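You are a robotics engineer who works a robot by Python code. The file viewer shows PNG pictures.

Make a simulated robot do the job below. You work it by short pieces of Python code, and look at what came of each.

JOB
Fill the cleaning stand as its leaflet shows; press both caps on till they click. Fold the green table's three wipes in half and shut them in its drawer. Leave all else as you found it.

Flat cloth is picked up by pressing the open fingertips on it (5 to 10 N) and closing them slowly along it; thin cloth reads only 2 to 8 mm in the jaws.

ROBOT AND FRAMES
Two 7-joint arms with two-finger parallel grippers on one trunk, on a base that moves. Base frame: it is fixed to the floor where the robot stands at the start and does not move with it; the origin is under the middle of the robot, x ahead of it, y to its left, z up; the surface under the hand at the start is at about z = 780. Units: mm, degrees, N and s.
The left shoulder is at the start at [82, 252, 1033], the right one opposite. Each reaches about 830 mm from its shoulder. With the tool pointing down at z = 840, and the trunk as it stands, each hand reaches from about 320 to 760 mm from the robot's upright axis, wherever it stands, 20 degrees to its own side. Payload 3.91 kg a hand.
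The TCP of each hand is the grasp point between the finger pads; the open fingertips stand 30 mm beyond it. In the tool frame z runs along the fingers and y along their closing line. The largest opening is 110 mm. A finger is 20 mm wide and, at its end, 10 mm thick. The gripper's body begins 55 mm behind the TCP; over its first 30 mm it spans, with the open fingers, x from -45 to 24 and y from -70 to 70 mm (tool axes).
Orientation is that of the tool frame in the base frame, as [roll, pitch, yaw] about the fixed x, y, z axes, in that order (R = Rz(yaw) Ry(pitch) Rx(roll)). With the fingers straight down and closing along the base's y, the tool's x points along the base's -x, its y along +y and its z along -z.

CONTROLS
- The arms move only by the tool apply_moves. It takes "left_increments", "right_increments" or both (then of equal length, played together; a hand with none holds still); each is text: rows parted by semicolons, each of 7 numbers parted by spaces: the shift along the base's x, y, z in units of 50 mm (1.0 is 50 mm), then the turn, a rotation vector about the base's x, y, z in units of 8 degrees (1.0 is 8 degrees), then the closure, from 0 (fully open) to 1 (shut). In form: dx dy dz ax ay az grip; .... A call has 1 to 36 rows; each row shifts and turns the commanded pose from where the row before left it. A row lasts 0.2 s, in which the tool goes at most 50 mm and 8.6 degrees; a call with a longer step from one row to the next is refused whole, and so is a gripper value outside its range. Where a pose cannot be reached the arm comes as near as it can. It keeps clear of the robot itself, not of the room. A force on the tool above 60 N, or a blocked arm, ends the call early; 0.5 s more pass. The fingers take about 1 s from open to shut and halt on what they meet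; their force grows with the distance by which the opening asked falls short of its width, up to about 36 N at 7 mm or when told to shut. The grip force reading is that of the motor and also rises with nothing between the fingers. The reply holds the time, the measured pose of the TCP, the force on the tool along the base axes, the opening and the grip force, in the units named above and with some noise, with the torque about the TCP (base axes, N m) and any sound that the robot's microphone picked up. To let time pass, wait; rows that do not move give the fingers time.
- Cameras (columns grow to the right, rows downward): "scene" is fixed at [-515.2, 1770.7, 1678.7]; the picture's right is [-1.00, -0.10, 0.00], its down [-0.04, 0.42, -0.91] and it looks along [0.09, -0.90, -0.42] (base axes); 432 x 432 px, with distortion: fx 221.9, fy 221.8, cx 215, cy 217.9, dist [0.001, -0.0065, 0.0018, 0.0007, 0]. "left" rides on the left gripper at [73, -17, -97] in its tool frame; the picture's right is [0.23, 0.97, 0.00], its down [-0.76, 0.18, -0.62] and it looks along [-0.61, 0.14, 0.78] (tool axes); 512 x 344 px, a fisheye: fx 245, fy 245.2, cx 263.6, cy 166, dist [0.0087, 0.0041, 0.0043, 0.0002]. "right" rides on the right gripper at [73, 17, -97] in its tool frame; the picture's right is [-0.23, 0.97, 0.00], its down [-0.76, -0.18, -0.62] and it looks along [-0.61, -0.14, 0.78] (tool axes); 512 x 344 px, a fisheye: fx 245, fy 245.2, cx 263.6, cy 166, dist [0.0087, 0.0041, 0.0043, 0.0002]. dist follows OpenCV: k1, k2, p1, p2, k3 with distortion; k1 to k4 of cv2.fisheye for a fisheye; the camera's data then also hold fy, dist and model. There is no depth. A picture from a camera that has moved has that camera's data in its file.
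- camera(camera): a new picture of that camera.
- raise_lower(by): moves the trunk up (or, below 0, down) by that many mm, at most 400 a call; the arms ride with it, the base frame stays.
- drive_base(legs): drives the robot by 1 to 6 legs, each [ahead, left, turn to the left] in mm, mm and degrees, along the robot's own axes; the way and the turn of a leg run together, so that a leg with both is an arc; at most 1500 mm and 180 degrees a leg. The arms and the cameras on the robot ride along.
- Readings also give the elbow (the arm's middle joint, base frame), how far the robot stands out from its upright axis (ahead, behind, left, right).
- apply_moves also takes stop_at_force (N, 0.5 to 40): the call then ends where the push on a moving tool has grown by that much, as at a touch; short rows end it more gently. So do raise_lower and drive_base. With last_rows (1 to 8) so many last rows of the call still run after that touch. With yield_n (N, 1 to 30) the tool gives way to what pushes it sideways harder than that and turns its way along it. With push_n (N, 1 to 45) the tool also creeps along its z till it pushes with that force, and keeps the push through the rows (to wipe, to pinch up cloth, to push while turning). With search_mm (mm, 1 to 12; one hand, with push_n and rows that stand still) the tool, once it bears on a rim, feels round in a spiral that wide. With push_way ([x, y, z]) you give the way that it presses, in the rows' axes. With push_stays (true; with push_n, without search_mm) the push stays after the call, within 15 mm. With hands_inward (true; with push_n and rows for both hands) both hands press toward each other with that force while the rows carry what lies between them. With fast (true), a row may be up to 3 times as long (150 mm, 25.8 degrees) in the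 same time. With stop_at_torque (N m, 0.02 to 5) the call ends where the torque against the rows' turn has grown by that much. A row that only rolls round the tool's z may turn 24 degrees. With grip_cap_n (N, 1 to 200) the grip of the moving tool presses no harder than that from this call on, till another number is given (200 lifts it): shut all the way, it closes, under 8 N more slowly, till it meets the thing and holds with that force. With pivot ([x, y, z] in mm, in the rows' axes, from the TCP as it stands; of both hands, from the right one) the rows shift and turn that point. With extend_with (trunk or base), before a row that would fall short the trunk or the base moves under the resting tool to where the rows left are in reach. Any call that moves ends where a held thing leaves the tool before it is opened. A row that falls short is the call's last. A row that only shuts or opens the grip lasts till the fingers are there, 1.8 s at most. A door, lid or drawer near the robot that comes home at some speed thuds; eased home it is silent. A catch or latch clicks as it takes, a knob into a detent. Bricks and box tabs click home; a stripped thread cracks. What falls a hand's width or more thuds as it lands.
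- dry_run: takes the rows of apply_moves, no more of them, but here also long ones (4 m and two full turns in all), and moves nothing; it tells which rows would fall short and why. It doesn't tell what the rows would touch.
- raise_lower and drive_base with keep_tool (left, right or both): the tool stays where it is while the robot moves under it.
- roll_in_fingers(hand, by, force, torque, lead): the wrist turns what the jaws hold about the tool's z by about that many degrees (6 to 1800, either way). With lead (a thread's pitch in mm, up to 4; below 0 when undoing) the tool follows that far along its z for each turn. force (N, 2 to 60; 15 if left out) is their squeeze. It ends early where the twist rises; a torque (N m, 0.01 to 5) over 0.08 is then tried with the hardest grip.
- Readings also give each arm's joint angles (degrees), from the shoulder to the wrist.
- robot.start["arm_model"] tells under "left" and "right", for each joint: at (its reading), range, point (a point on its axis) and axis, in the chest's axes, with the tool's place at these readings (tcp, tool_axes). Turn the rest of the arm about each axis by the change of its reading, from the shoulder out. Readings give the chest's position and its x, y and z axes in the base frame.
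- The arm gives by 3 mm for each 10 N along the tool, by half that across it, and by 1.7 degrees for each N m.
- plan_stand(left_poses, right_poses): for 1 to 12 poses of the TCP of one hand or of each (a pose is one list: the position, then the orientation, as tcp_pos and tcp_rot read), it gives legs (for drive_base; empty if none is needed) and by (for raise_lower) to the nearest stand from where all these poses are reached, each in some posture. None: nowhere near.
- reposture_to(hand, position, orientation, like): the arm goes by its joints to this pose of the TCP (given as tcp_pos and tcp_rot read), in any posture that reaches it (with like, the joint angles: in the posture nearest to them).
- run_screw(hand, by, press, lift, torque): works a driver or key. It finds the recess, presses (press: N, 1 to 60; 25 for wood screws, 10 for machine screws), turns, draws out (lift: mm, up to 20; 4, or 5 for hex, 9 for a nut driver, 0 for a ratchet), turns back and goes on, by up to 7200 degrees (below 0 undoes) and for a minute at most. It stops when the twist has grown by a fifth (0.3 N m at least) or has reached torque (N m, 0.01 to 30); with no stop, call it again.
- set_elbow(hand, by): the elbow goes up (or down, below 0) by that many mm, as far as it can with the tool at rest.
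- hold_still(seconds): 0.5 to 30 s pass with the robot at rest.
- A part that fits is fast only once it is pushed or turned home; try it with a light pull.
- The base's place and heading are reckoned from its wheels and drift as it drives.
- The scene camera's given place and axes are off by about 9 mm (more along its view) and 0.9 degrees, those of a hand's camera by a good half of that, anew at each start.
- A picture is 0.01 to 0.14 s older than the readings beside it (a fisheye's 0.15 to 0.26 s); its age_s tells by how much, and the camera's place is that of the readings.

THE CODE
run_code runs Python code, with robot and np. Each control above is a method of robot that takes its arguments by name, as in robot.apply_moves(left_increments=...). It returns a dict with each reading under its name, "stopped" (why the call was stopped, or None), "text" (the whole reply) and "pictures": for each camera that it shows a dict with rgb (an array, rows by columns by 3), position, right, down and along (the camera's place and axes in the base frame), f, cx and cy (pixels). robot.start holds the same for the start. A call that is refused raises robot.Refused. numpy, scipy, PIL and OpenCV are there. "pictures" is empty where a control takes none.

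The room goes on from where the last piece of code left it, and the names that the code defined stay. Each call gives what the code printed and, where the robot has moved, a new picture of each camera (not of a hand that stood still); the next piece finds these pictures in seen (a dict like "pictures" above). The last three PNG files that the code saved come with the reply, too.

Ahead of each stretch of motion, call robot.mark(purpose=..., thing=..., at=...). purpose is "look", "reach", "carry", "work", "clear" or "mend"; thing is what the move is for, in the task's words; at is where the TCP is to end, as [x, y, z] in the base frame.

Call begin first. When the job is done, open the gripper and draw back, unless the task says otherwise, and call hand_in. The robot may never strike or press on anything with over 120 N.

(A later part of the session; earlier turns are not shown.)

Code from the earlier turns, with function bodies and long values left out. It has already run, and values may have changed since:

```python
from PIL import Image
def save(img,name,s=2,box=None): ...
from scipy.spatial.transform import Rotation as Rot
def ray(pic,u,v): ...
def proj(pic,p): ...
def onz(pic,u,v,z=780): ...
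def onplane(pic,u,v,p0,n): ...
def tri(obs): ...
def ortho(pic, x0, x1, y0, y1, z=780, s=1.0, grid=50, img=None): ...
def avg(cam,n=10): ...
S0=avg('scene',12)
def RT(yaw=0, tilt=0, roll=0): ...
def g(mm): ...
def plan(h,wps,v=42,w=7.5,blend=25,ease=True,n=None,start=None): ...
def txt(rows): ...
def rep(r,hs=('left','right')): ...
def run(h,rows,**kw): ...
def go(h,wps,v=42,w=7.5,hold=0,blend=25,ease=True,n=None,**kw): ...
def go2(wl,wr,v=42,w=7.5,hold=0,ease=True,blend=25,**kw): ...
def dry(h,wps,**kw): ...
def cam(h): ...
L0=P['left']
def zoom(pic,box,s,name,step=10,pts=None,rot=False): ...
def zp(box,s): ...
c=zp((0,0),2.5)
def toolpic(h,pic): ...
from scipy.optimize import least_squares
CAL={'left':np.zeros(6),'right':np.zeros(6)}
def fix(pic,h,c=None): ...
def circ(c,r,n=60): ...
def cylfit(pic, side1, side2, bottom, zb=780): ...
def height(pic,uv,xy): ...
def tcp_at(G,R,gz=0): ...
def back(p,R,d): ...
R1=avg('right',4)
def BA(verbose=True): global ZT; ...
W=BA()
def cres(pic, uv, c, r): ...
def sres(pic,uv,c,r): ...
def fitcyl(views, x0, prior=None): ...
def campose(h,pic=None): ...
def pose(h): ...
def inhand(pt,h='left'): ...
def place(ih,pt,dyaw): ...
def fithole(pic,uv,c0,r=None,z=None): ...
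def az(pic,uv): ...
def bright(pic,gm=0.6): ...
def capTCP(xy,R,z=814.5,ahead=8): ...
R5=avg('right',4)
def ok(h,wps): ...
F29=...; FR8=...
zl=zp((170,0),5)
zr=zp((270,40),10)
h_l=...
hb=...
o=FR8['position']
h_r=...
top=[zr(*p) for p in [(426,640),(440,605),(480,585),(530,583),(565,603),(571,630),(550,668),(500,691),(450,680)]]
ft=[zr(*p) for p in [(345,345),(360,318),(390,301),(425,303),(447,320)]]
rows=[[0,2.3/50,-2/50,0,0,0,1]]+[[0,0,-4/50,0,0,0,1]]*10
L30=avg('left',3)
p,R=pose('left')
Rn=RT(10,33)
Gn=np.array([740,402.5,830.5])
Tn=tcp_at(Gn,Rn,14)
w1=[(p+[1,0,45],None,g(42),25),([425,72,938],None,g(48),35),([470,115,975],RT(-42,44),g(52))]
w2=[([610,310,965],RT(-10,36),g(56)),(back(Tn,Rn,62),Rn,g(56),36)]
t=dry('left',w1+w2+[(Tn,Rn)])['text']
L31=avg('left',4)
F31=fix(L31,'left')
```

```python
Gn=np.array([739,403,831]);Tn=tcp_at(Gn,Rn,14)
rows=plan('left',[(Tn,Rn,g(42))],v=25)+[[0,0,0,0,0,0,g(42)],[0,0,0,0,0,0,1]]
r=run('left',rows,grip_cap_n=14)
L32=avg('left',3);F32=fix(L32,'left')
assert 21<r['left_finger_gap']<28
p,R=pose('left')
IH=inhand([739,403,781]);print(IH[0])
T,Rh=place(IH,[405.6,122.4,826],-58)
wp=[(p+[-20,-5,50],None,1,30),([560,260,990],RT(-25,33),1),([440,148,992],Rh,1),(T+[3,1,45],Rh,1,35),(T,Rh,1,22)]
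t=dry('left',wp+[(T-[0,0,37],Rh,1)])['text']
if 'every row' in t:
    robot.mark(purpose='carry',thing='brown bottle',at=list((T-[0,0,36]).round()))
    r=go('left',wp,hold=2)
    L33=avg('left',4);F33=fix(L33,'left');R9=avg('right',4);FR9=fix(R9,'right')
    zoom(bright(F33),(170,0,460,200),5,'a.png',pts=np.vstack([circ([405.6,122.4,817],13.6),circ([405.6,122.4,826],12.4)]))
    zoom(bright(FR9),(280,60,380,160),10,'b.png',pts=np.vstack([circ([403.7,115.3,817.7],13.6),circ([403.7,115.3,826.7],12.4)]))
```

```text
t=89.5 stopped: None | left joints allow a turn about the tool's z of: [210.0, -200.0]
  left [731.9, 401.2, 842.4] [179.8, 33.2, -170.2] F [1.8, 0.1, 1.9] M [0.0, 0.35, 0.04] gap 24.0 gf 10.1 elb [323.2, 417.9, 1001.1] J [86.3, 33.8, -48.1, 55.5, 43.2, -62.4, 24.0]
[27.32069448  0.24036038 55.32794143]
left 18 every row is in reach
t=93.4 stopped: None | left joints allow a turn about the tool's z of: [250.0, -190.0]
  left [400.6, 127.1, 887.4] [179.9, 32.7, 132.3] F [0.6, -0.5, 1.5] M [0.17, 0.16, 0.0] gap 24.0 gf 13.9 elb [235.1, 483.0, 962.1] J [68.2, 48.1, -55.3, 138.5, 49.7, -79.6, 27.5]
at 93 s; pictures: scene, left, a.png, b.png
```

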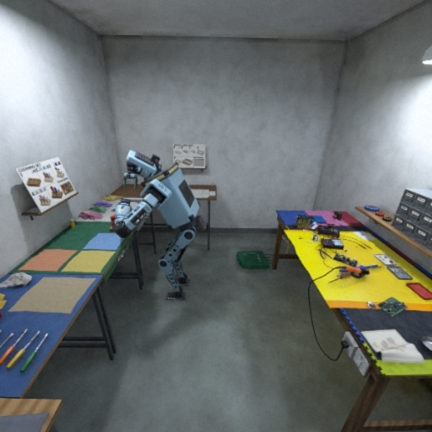

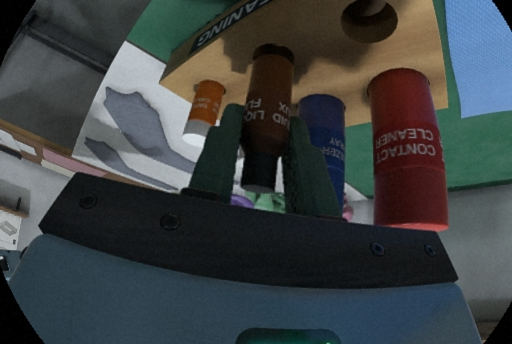

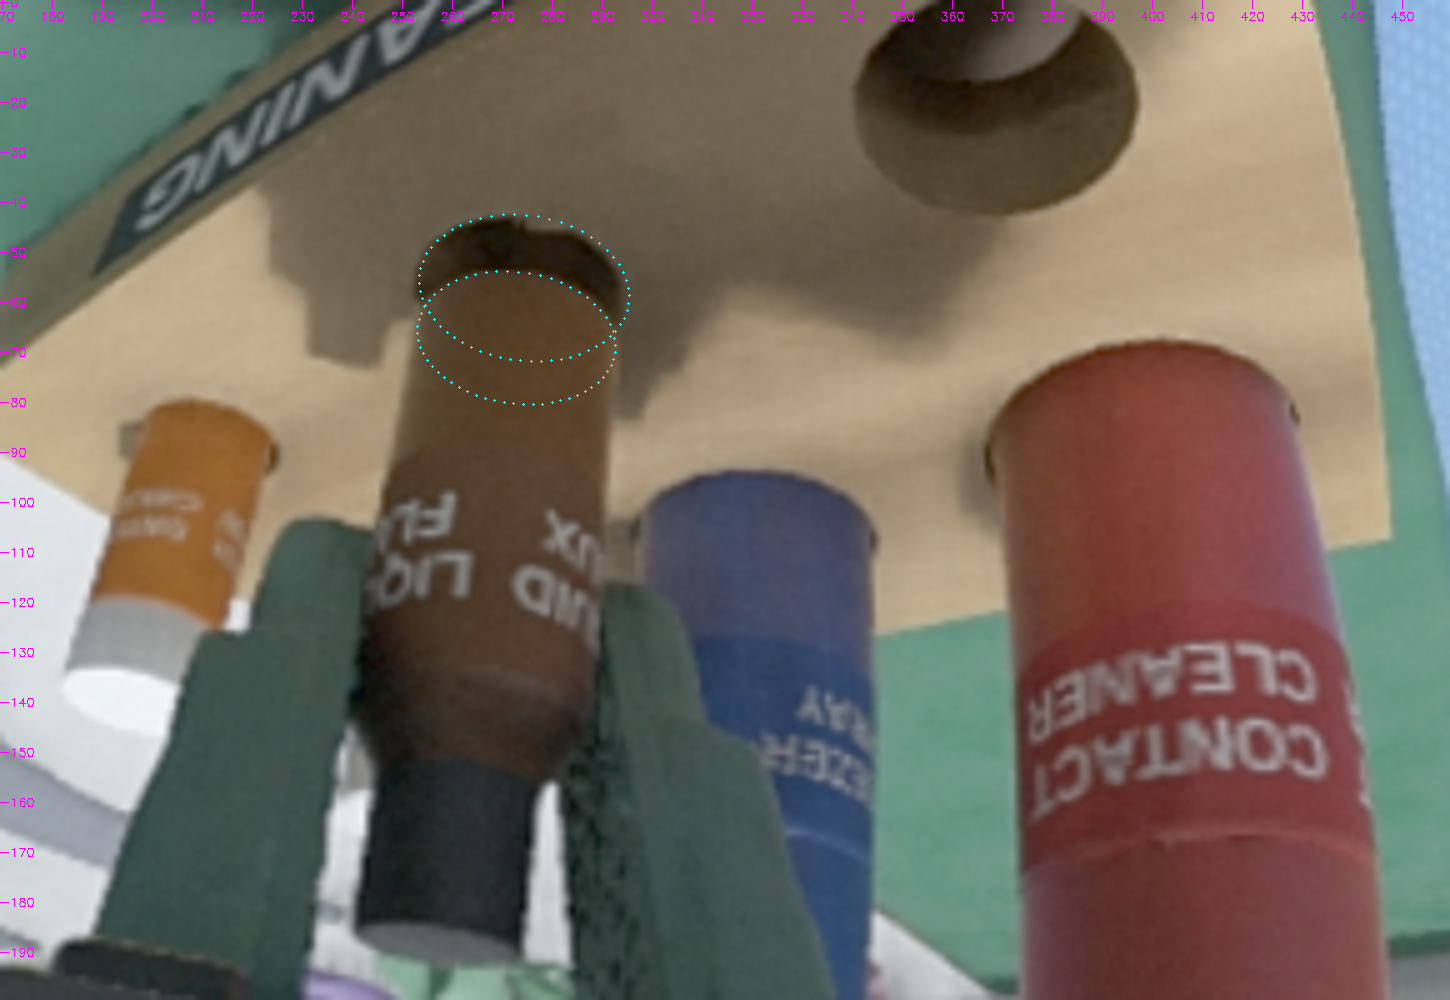

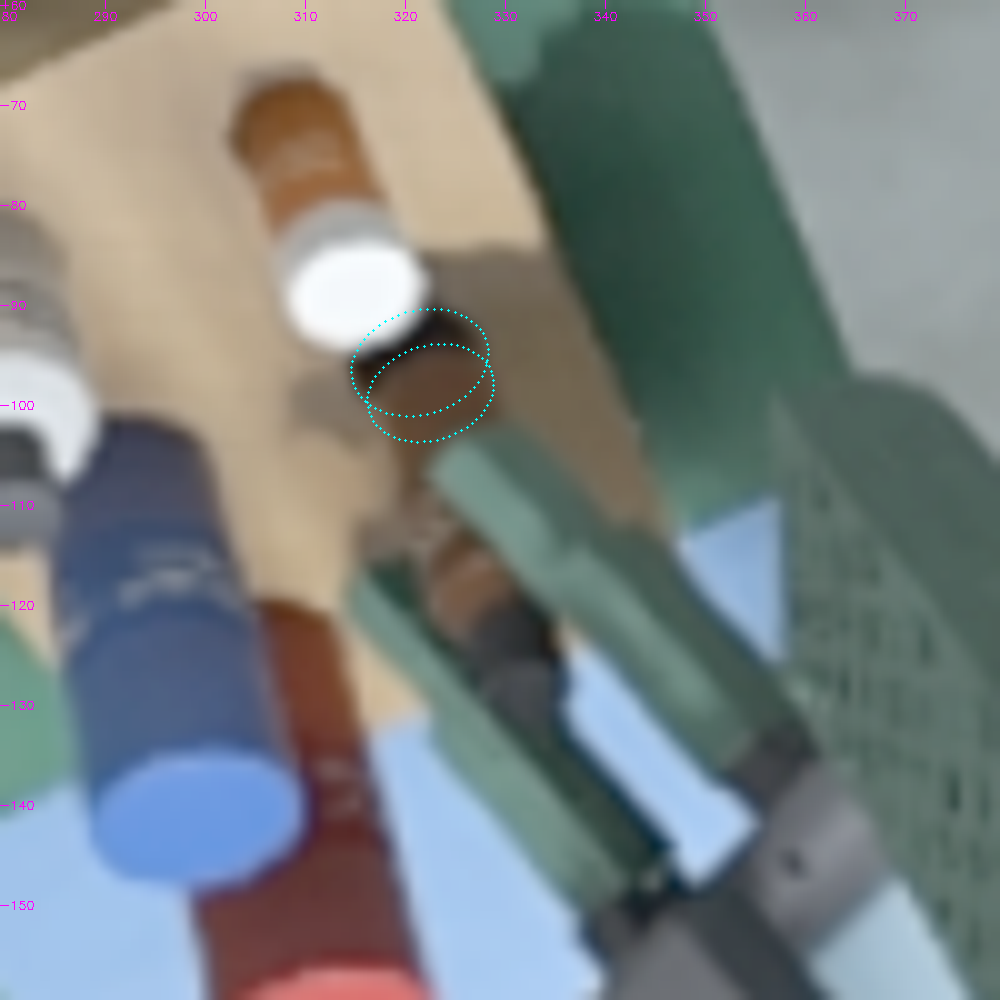

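```python
hy=[zl(*p) for p in [(853,105),(865,55),(910,15),(1095,12),(1128,55),(1137,105),(1112,165),(1050,205),(990,214),(920,198),(870,155)]]
print('yellow hole',fithole(F33,hy,[402,186,817],z=817))
rows=[[0.7/50,-1.4/50,-2/50,0,0,0,1]]+[[0,0,-4/50,0,0,0,1]]*10
r=run('left',rows,stop_at_force=3.5)
```

```text
yellow hole (array([402.46, 186.42, 817.  ,  15.73]), np.float64(0.29))
t=96.3 stopped: stopped in row 11 (left hand): the force on the tool changed by as much as was asked; the commanded pose now lies on the row's line, as far along as the tool got | left joints allow a turn about the tool's z of: [260.0, -200.0] stopped in row 11 (left hand): the force on the tool changed by as much as was asked; the commanded pose now lies on the row's line, as far along as the tool got
  left [401.4, 125.3, 850.6] [179.9, 32.7, 132.3] F [0.6, -0.6, 1.7] M [0.17, 0.16, 0.01] gap 23.6 gf 13.2 elb [224.2, 483.8, 950.9] J [64.9, 48.4, -58.9, 135.7, 44.4, -74.6, 26.4]
at 96 s; pictures: scene, left
```

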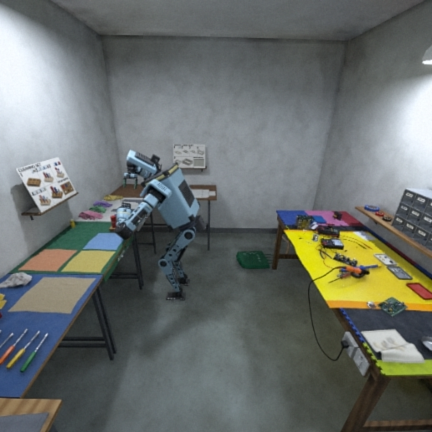

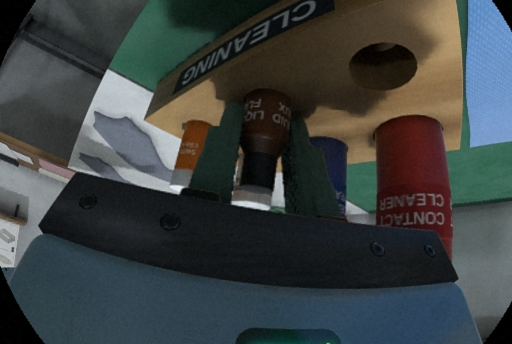

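```python
p,R=pose('left')
Ry_=RT(-8,50);Gy=np.array([862,168,834.5]);Ty=tcp_at(Gy,Ry_,12)
w1=[(p+[0,0,50],None,g(44),25),([412,135,950],None,g(50),35),([460,155,988],RT(-42,36),g(54)),([700,190,990],Ry_,g(58))]
t=dry('left',w1)['text']
assert 'every row' in t
robot.mark(purpose='clear',thing='brown bottle',at=[412,135,950])
run('left',[[0,0,0,0,0,0,g(38)]])
robot.mark(purpose='reach',thing='yellow stick',at=list(Ty.round()))
r=go('left',w1)
r=rep(robot.raise_lower(by=-100))
r=go('left',[(back(Ty,Ry_,62),Ry_,g(58),36)],hold=1)
L34=avg('left',4);F34=fix(L34,'left')
zoom(bright(F34,.8),(160,0,400,200),5,'a.png',pts=np.vstack([circ([862,168,781],14.2),circ([862,168,861],14.5)]))
dry('left',[(Ty,Ry_)])
```

```text
left 12 every row is in reach
t=96.8 stopped: None | left joints allow a turn about the tool's z of: [260.0, -200.0]
  left [401.4, 125.3, 850.6] [179.9, 32.7, 132.3] F [0.6, -0.5, 1.6] M [0.15, 0.16, 0.0] gap 37.6 gf 0.1 elb [224.2, 483.8, 950.9] J [64.9, 48.4, -58.9, 135.7, 44.4, -74.6, 26.4]
t=99.7 stopped: None | left joints allow a turn about the tool's z of: [260.0, -190.0]
  left [699.1, 190.4, 989.6] [-180.0, 50.2, 171.8] F [2.0, -0.6, 2.6] M [0.11, 0.45, 0.04] gap 56.4 gf 0.1 elb [335.2, 399.9, 1003.9] J [88.1, 30.3, -49.5, 90.9, 33.6, -71.9, 36.5]
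t=101.5 stopped: None | the left forearm leant on something, up to 23 N
  left [698.7, 190.8, 890.9] [180.0, 50.2, 171.6] F [2.0, -0.4, 2.8] M [0.09, 0.48, 0.02] gap 56.4 gf 0.0 elb [337.0, 355.0, 845.9] J [82.6, 20.5, -29.6, 95.5, 22.8, -81.1, 23.7]
  right [424.3, -120.4, 1001.2] [-180.0, 18.1, -105.0] F [-0.3, -0.2, -0.2] M [0.04, -0.03, 0.0] gap 110.0 gf 0.2 elb [372.2, -408.0, 980.9] J [109.0, 31.5, -42.8, 121.3, -84.3, 112.3, -169.2]
t=103.0 stopped: None | left joints allow a turn about the tool's z of: [220.0, -190.0] the left forearm leant on something, up to 8 N
  left [805.7, 175.4, 881.3] [-179.9, 50.0, 172.3] F [2.0, -0.5, 2.8] M [0.1, 0.47, 0.04] gap 56.4 gf 0.1 elb [386.0, 294.0, 905.0] J [96.2, 9.9, -31.3, 60.2, 22.3, -64.8, 15.5]
left 3 every row is in reach
at 103 s; pictures: scene, right, left, a.png
```

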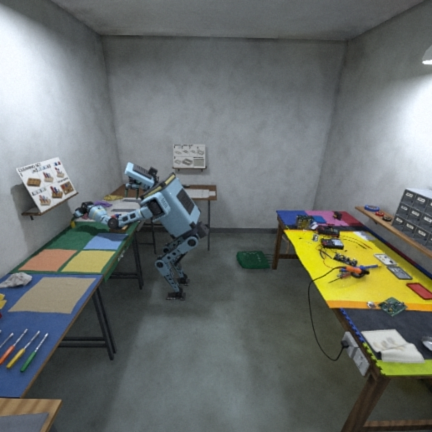

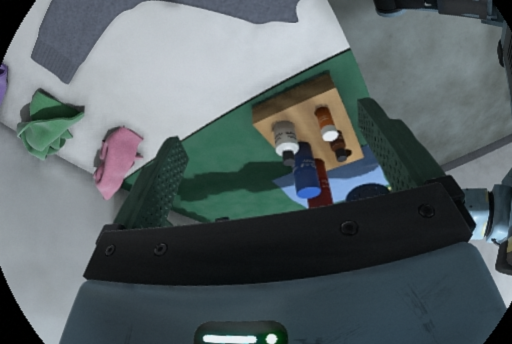

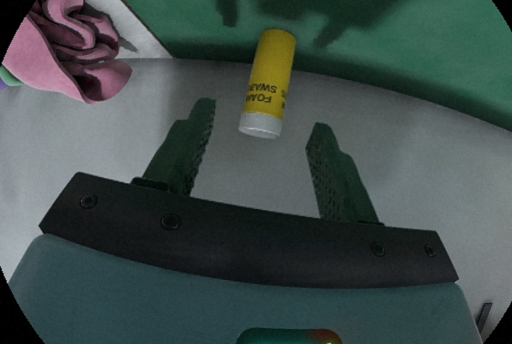

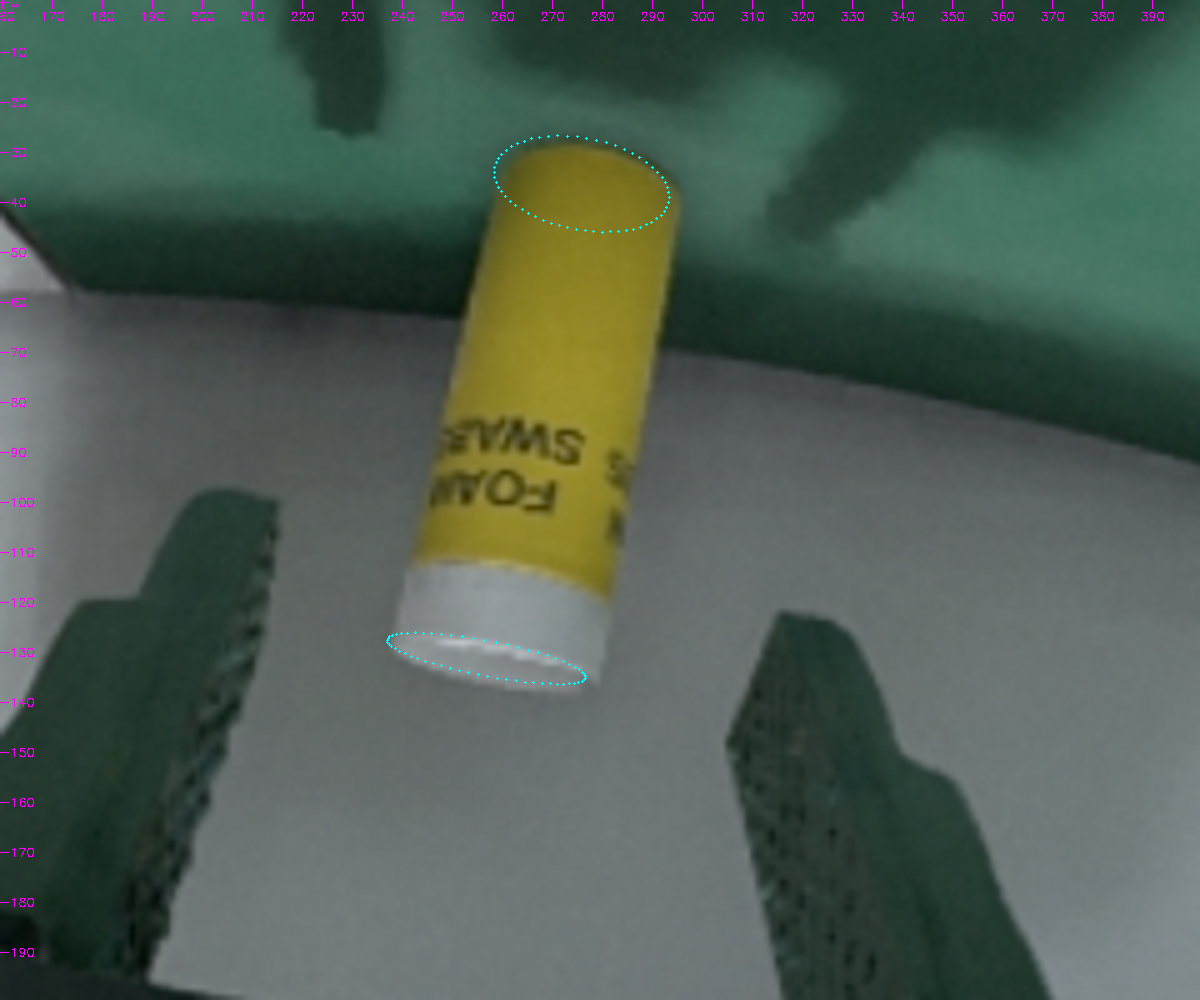

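```python
R10=avg('right',5);S1=avg('scene',8)
im1=zoom(bright(R10,.8),(240,60,400,220),5,None);im2=zoom(bright(R5,.8),(240,60,400,220),5,None)
Image.fromarray(np.hstack([im1,im2])).save('a.png')
im1=zoom(S1,(60,180,170,280),7,None);im2=zoom(S0,(60,180,170,280),7,None)
Image.fromarray(np.hstack([im1,im2])).save('b.png')
```

```text
at 103 s; pictures: a.png, b.png
```

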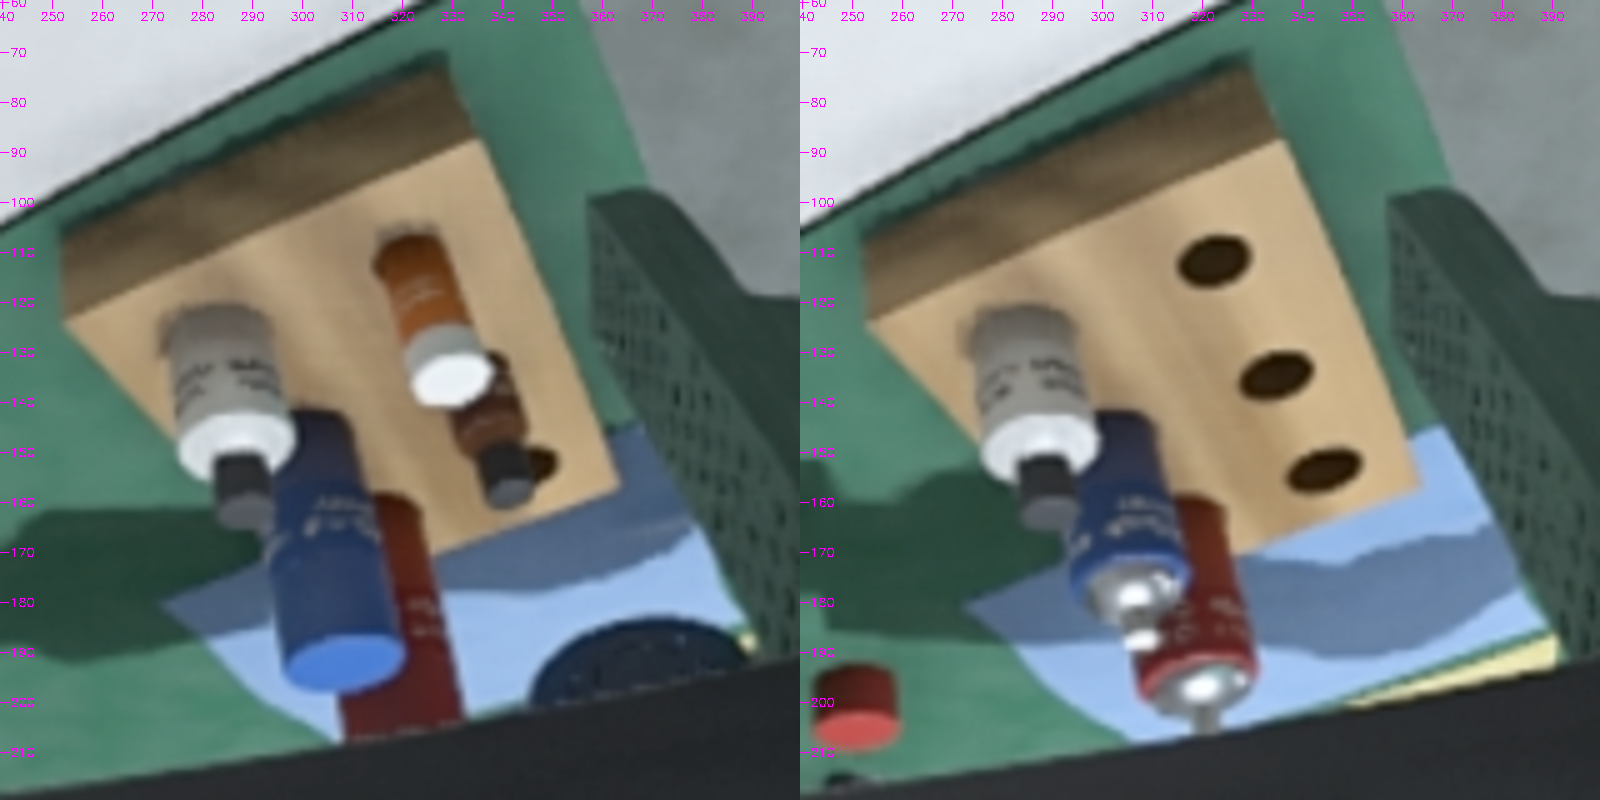

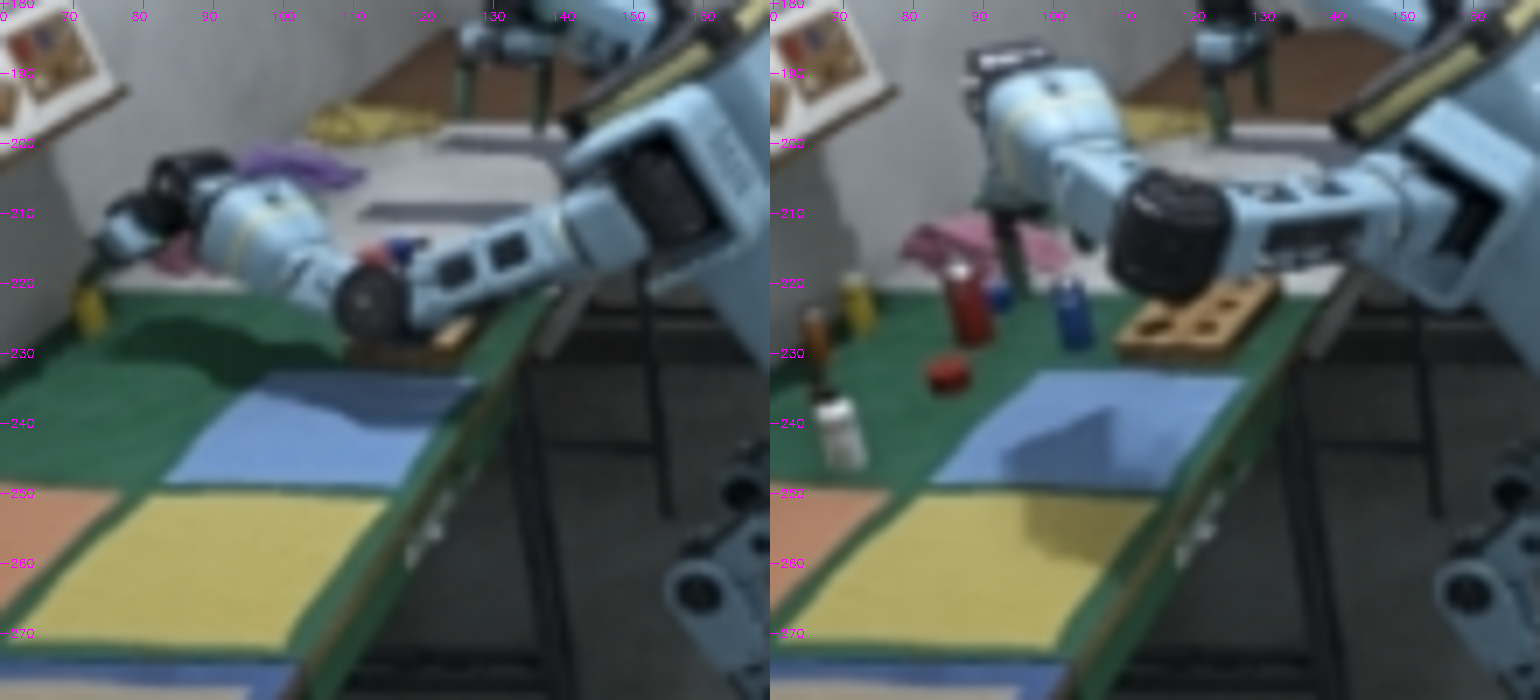

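```python
robot.mark(purpose='mend',thing='left elbow, clear of the table',at=list(pose('left')[0].round()))
r=rep(robot.set_elbow(hand='left',by=115),('left',))
assert r['left_elbow'][2]>980
Gy=np.array([862.5,169.3,834.5]);Ty=tcp_at(Gy,Ry_,12)
L35=avg('left',4);F35=fix(L35,'left')
zoom(bright(F35,.8),(160,0,400,200),5,'a.png',pts=np.vstack([circ([862.5,169.3,781],14.2),circ([862.5,169.3,861],14.5)]))
dry('left',[(Ty,Ry_)])
```

```text
t=105.2 stopped: None | 
  left [805.6, 175.4, 880.9] [-179.7, 50.0, 172.5] F [2.0, -0.4, 2.8] M [0.1, 0.48, 0.04] gap 56.4 gf 0.1 elb [399.1, 357.3, 1018.8] J [121.3, 23.4, -91.0, 60.5, 57.3, -45.5, 43.4]
left 3 every row is in reach
at 105 s; pictures: scene, a.png
```

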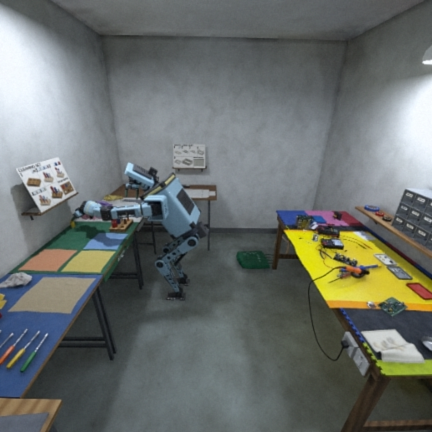

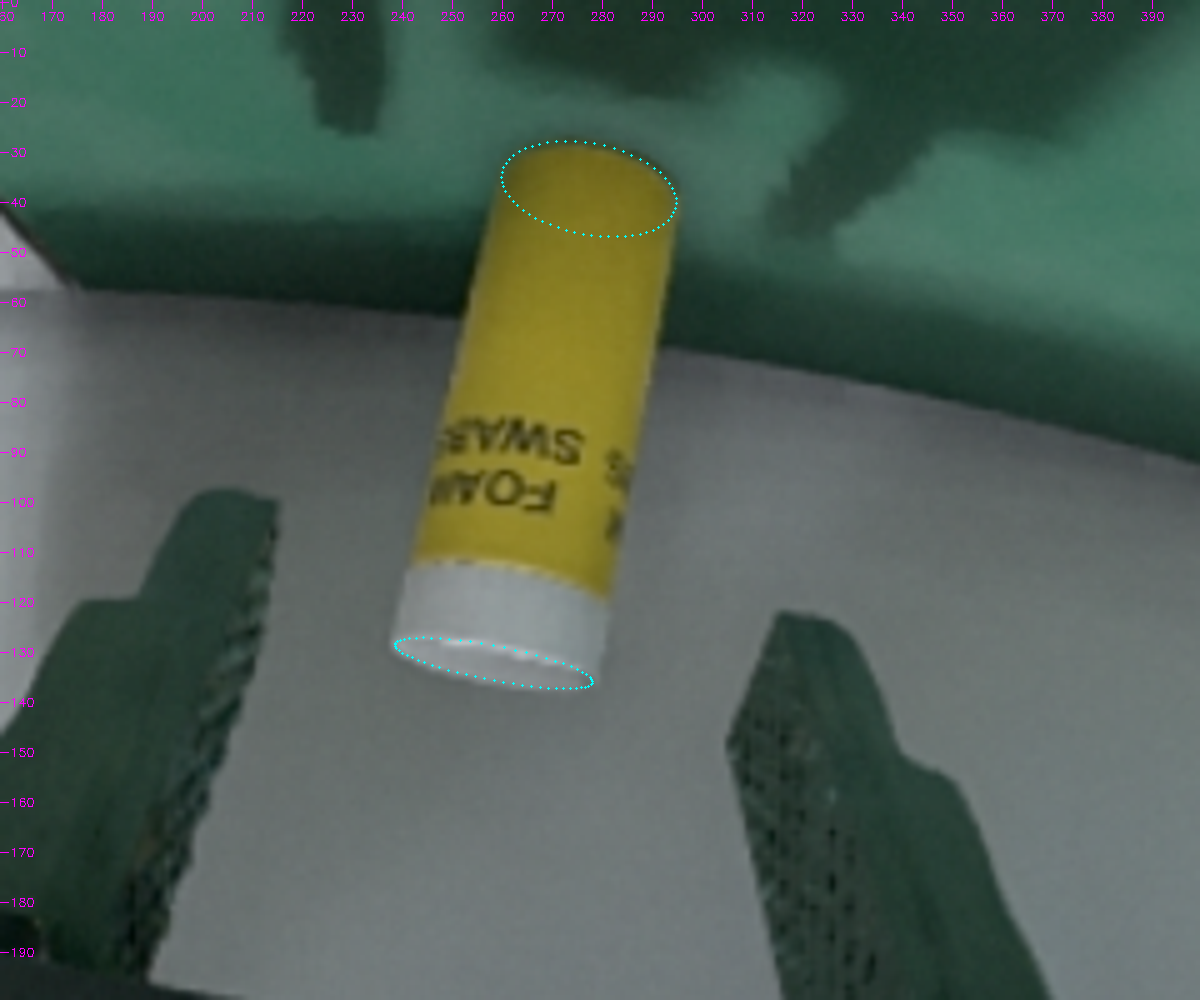

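```python
robot.mark(purpose='reach',thing='yellow stick',at=list(Ty.round()))
rows=plan('left',[(Ty,Ry_,g(46))],v=25)+[[0,0,0,0,0,0,g(46)],[0,0,0,0,0,0,1]]
r=run('left',rows,grip_cap_n=14)
L36=avg('left',3);F36=fix(L36,'left')
assert 25<r['left_finger_gap']<32
p,R=pose('left')
IH=inhand([862.3,169.4,781]);print(IH[0])
T,Rh=place(IH,[402.3,186.0,826],-57)
wp=[(p+[-20,3,35],None,1,28),([660,250,930],RT(-25,50),1),([450,275,950],RT(-60,50),1),(T+[0,6,45],Rh,1,35),(T,Rh,1,22)]
t=dry('left',wp+[(T-[0,0,37],Rh,1)])['text']
if 'every row' in t:
    robot.mark(purpose='carry',thing='yellow stick',at=list((T-[0,0,36]).round()))
    r=go('left',wp,hold=2)
    L37=avg('left',4);F37=fix(L37,'left');R11=avg('right',4);FR11=fix(R11,'right')
    zoom(bright(F37),(170,0,460,200),5,'a.png',pts=np.vstack([circ([402.3,186,817],15.7),circ([402.3,186,826],14.3)]))
    zoom(bright(FR11),(290,110,390,210),10,'b.png',pts=np.vstack([circ([400.2,182.8,816],15.7),circ([400.2,182.8,825],14.3)]))
```

```text
t=108.1 stopped: None | left joints allow a turn about the tool's z of: [190.0, -150.0]
  left [852.9, 170.9, 841.9] [179.7, 50.2, 171.4] F [2.1, -0.5, 2.8] M [0.1, 0.48, 0.03] gap 28.0 gf 13.5 elb [413.2, 273.8, 992.9] J [116.6, 9.0, -86.5, 30.1, 67.7, -36.7, 21.6]
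[41.12773867 -0.29104069 46.04062336]
left 18 every row is in reach
t=112.0 stopped: None | left joints allow a turn about the tool's z of: [160.0, -180.0]
  left [398.4, 193.8, 886.5] [179.4, 50.2, 114.3] F [-0.4, -1.0, 2.3] M [0.33, 0.09, 0.09] gap 28.0 gf 12.2 elb [158.2, 577.1, 1028.9] J [120.7, 81.8, -92.9, 141.9, 91.0, -36.7, -8.4]
at 112 s; pictures: scene, left, a.png, b.png
```

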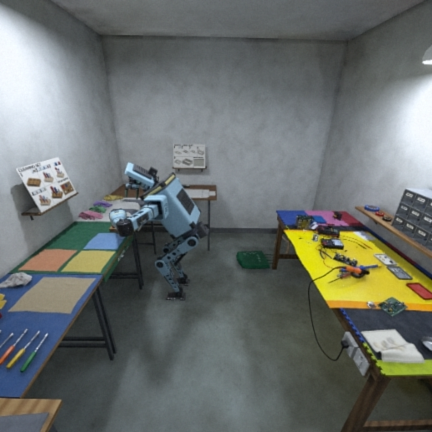

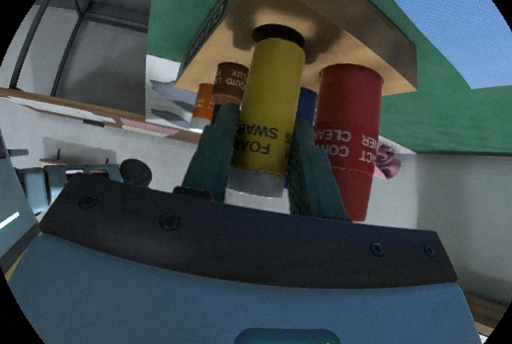

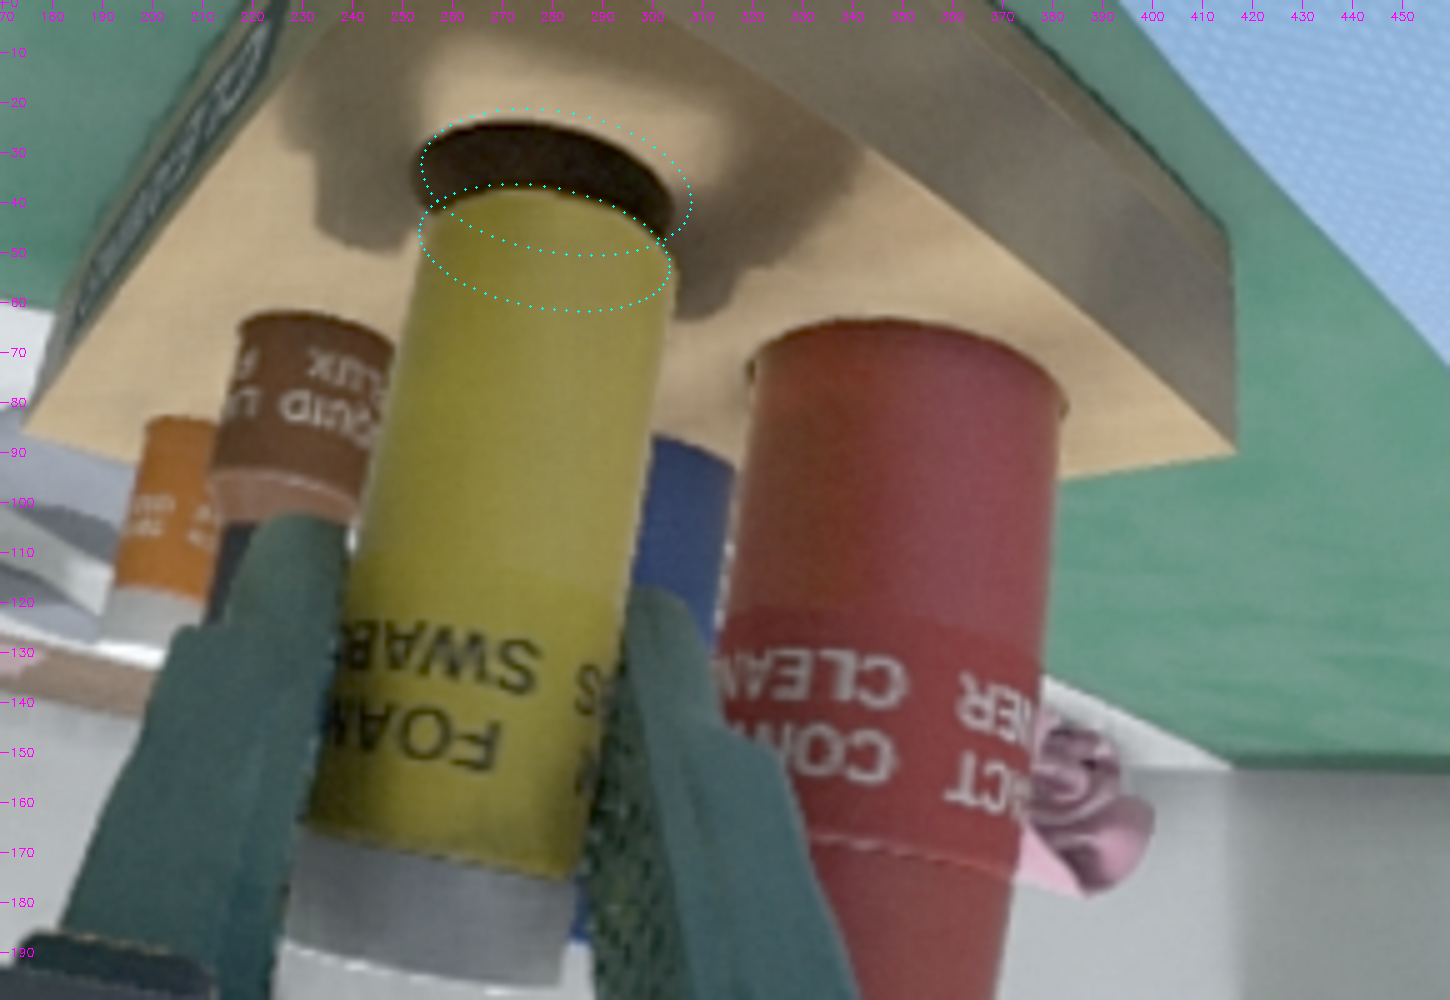

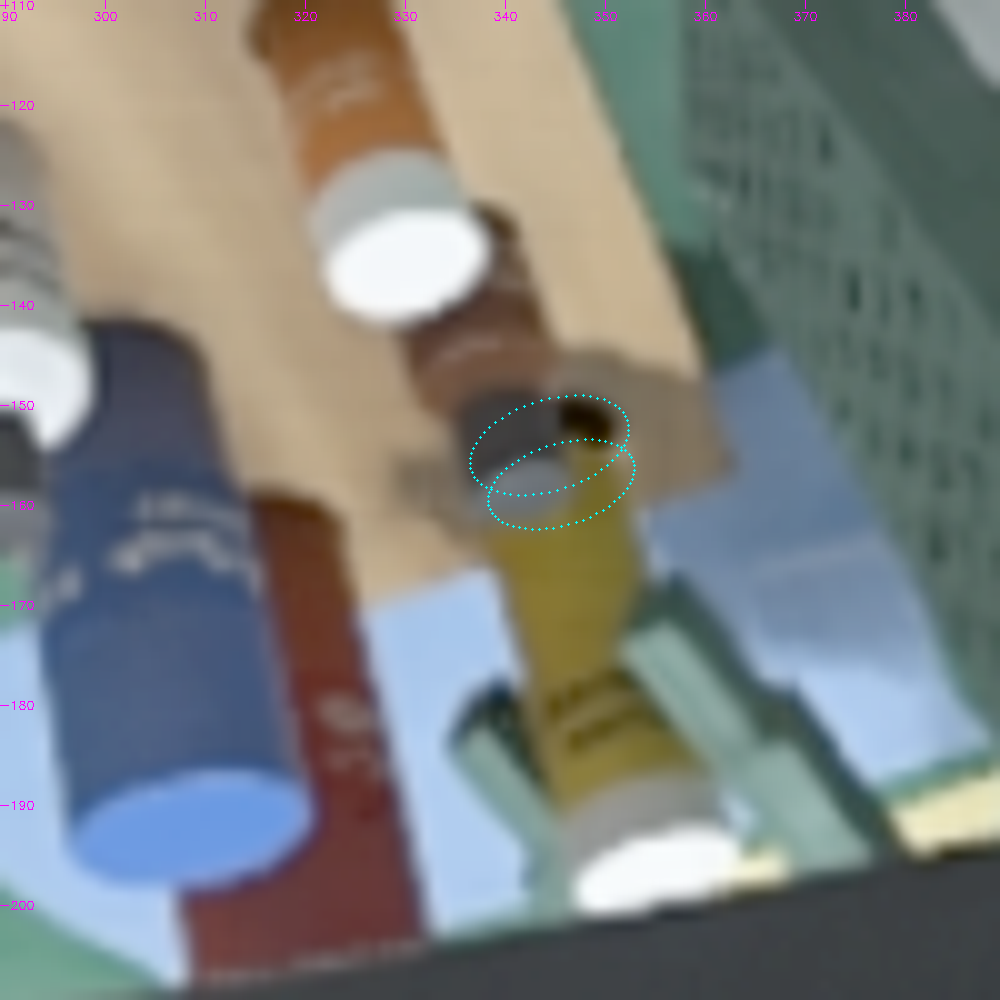

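```python
hy=[zl(*p) for p in [(409,172),(422,145),(470,125),(530,121),(590,135),(645,166),(673,205),(668,232),(425,208)]]
print('hole',fithole(F37,hy,[402,186,817],z=817),fithole(F37,hy,[402,186,817],r=15.7))
x=fitcyl([(F37,[zl(418,245),zl(352,560),zl(303,810),zl(677,290),zl(630,570),zl(578,860)],[zl(*p) for p in [(440,212),(490,191),(550,190),(610,207),(660,243)]],[])],[402,186,14.3,826,900],lambda x:[(x[3]-825.5)*2,x[4]-900])
zr2=zp((290,110),10)
print(fithole(FR11,[zr2(*p) for p in [(562,402),(590,401),(610,412),(617,432)]],[400,183,816],r=15.7,z=816))
x=fitcyl([(FR11,[zr2(500,580),zr2(535,720),zr2(556,810),zr2(630,480),zr2(647,560)],[zr2(*p) for p in [(580,446),(605,447)]],[])],[400,183,14.3,825,900],lambda x:[(x[3]-825)*2,x[4]-900,(x[2]-14.3)*3])
```

```text
hole (array([402.39, 182.83, 817.  ,  15.69]), np.float64(0.19)) (array([402.42, 182.78, 816.96,  15.7 ]), np.float64(0.19))
[403.83 184.48  14.66 825.5  900.  ] rms 0.43
(array([402.38, 182.81, 816.  ,  15.7 ]), np.float64(0.14))
[402.43 183.06  14.29 825.   900.  ] rms 0.22
at 112 s; pictures: none, as the robot has not moved
```

```python
rows=[[-0.7/50,-3.0/50,-2/50,0,0,0,1]]+[[0,0,-4/50,0,0,0,1]]*10
r=run('left',rows,stop_at_force=3.5)
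L38=avg('left',3)
```

```text
t=114.7 stopped: stopped in row 11 (left hand): the force on the tool changed by as much as was asked; the commanded pose now lies on the row's line, as far along as the tool got | left joints allow a turn about the tool's z of: [160.0, -180.0] stopped in row 11 (left hand): the force on the tool changed by as much as was asked; the commanded pose now lies on the row's line, as far along as the tool got
  left [398.5, 191.2, 851.7] [179.3, 50.3, 114.3] F [-0.3, -0.9, 2.8] M [0.34, 0.09, 0.1] gap 28.0 gf 12.4 elb [164.1, 575.0, 1019.2] J [115.3, 80.5, -95.3, 140.9, 83.6, -32.4, -7.3]
at 115 s; pictures: scene, left
```

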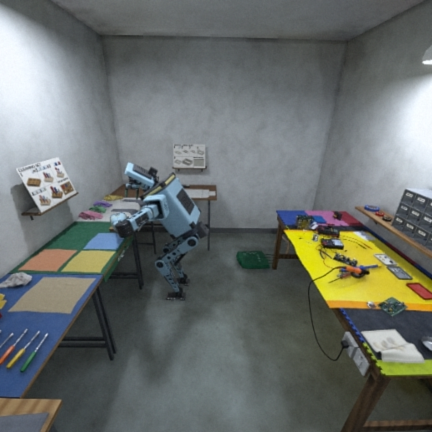

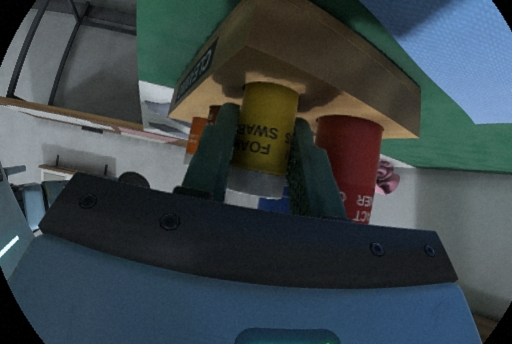

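```python
S2=avg('scene',16)
zoom(bright(S2,.75),(90,220,170,300),12,'a.png')
zoom(bright(S0,.9),(10,225,140,285),11,'b.png')
```

```text
at 115 s; pictures: a.png, b.png
```

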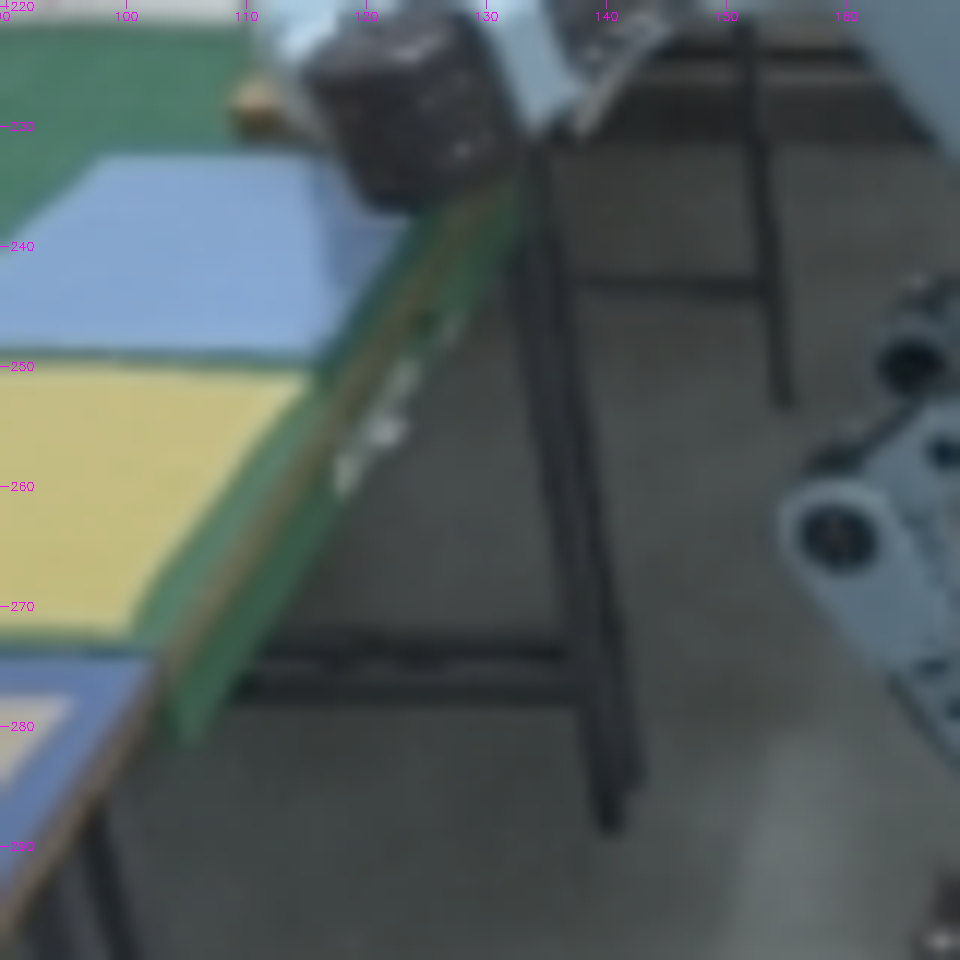

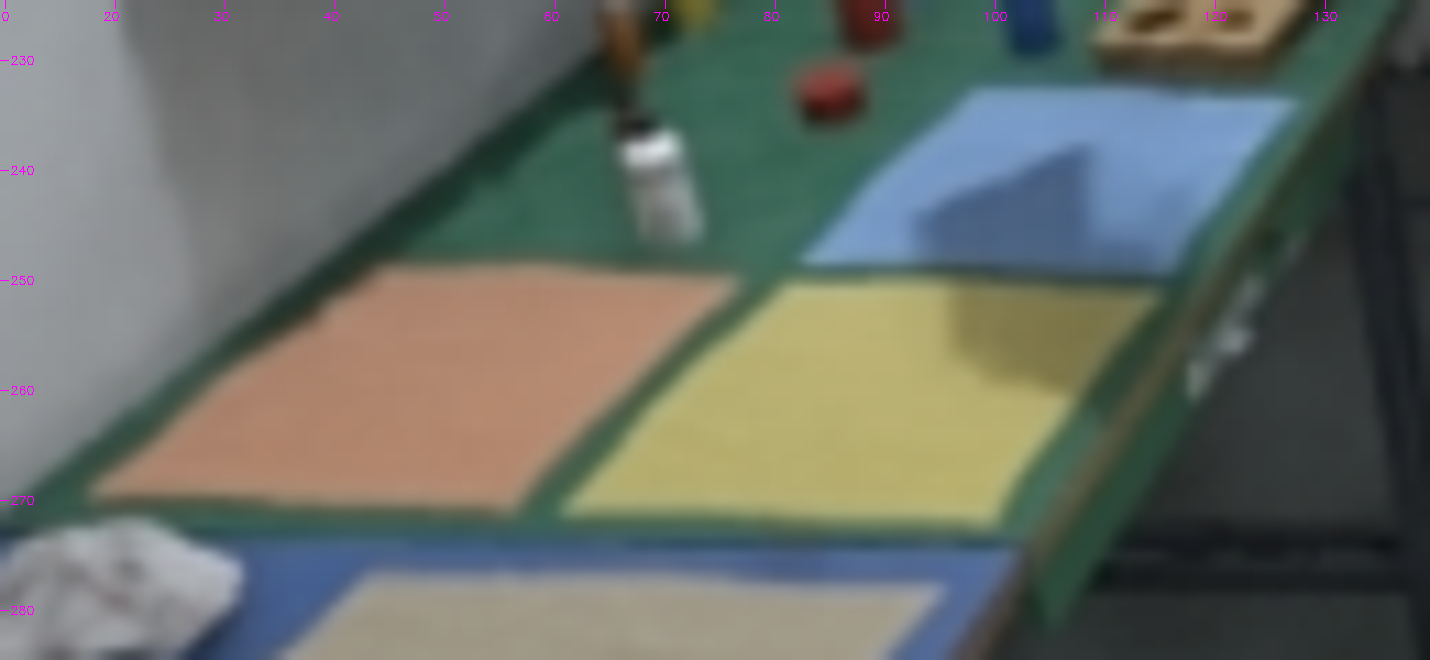

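```python
zs=zp((10,225),11)
F0=fix(L0,'left')
yl_nl=onz(F0,*c(1245,112),781);print('yellow near-left',yl_nl)
SP=[(W['t_or1'],zs(745,281)),(W['t_or2'],zs(380,263)),(W['t_or3'],zs(518,514)),(W['t_or4'],zs(80,499)),(W['t_bl'],zs(797,264)),(W['t_bl2'],zs(972,88)),(W['t_ye'],zs(782,280)),(W['t_ye2'],zs(555,517)),(yl_nl,zs(998,526))]
def f(cc): return np.concatenate([(proj(fix(S0,None,cc),p+[0,1,2])[0]-uv)/0.4 for p,uv in SP]+[cc/np.array([5,5,8,.6,.6,.6])])
s=least_squares(f,np.zeros(6));CAL['scene']=s.x;print(s.x.round(2),np.abs(s.fun).max())
FS=fix(S2,'scene')
TH=5.3
Rt=Rot.from_euler('z',TH,degrees=True);ex=Rt.apply([1,0,0]);ey=Rt.apply([0,1,0])
zs2=zp((90,220),12)
for nm,pt in dict(tabFL=zs2(160,657),tabF=zs(1400,5),blueNR=zs(1303,100),blueNL=zs(1170,273),yelNR=zs(1165,290)).items(): print(nm,onz(FS,*pt,781).round())
FR1=fix(R1,'right');print('table FR corner',onz(FR1,*c(878,120),783.5),onz(FR1,*c(925,230),783.5),'FL',onz(F0,*c(1272,92),781))
O=np.array([294.,372,781])
def tb(p): return Rt.inv().apply(np.array(p)-O)
for off in (0,-15,-30,-45):
    print(off,[tb(onplane(FS,*zs2(*p),O+off*ex,ex)).round() for p in [(185,750),(168,700),(345,490),(460,315),(385,430),(525,225)]])
```

```text
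yellow near-left [287.16629284 729.75058023 781.        ]
[  5.7   -4.91 -15.92  -0.13   0.59  -0.6 ] 2.9398289993348037
tabFL [259. 750. 781.]
tabF [325.  78. 781.]
blueNR [333. 239. 781.]
blueNL [316. 475. 781.]
yelNR [309. 494. 781.]
table FR corner [334.36480479 -10.57783665 783.5       ] [323.6424988   83.25357825 783.5       ] FL [261.47410958 747.76058616 781.        ]
0 [array([ -0., 378., -63.]), array([  0., 382., -26.]), array([ -0., 160., -55.]), array([ -0., -35., -54.]), array([  0.,  97., -55.]), array([   0., -163.,  -60.])]
-15 [array([-15., 402., -42.]), array([-15., 406.,  -6.]), array([-15., 189., -33.]), array([-15.,  -2., -33.]), array([-15., 127., -34.]), array([ -15., -127.,  -39.])]
-30 [array([-30., 426., -20.]), array([-30., 430.,  15.]), array([-30., 218., -12.]), array([-30.,  31., -12.]), array([-30., 157., -13.]), array([-30., -91., -17.])]
-45 [array([-45., 451.,   1.]), array([-45., 454.,  35.]), array([-45., 247.,   9.]), array([-45.,  65.,   9.]), array([-45., 188.,   8.]), array([-45., -55.,   4.])]
at 115 s; pictures: none, as the robot has not moved
```

```python
p,R=pose('left')
wl=[(back(p,R,25)+[0,0,22],None,g(42),25),([400,250,945],RT(-72,35),g(55)),([430,230,990],RT(-90,0),g(60))]
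wr=[([450,-100,1000],RT(0,25,-90),g(60))]
print(ok('left',wl),'|',ok('right',[([435,-110,1000],RT(0,20,0))]+wr))
rows=plan('right',wr);print(len(rows),np.sum(np.array(rows)[:,3:6],0)*8)
dry('right',wr);dry('left',wl)
```

```text
ok | ok
23 [  37.843567     20.06504811 -155.94337267]
right 23 every row is in reach
left 11 every row is in reach
at 115 s; pictures: scene
```

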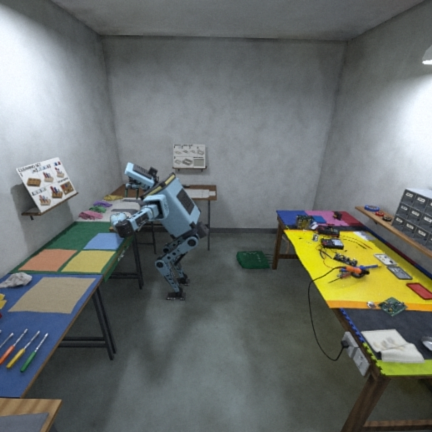

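```python
robot.mark(purpose='clear',thing='yellow stick',at=[430,230,990])
run('left',[[0,0,0,0,0,0,g(38)]])
r=go2(wl,wr,w=8.2)
L39=avg('left',5);F39=fix(L39,'left')
save(bright(L39,.8)['rgb'],'a.png',2.8)
```

```text
t=115.3 stopped: None | left joints allow a turn about the tool's z of: [160.0, -180.0]
  left [398.0, 191.1, 851.6] [179.3, 50.2, 114.3] F [-0.4, -1.0, 2.3] M [0.32, 0.08, 0.1] gap 38.4 gf 0.1 elb [164.1, 575.0, 1019.2] J [115.3, 80.6, -95.3, 141.0, 83.5, -32.4, -7.2]
t=120.0 stopped: None | left joints allow a turn about the tool's z of: [150.0, -200.0] right joints allow a turn about the tool's z of: [170.0, -170.0]
  left [428.5, 231.0, 989.7] [-179.9, -0.1, 90.3] F [0.2, 0.0, 0.2] M [0.0, 0.03, 0.01] gap 60.8 gf 0.0 elb [295.1, 498.9, 1107.1] J [142.0, 52.8, -84.4, 119.0, 109.7, -102.0, -20.9]
  right [448.2, -100.7, 1000.2] [155.0, 0.3, 89.8] F [0.0, 1.3, -1.1] M [-0.15, -0.06, -0.07] gap 60.8 gf 0.0 elb [366.1, -403.8, 1121.1] J [139.8, 32.1, -79.5, 124.2, -93.2, 99.3, 1.2]
at 120 s; pictures: scene, right, left, a.png
```

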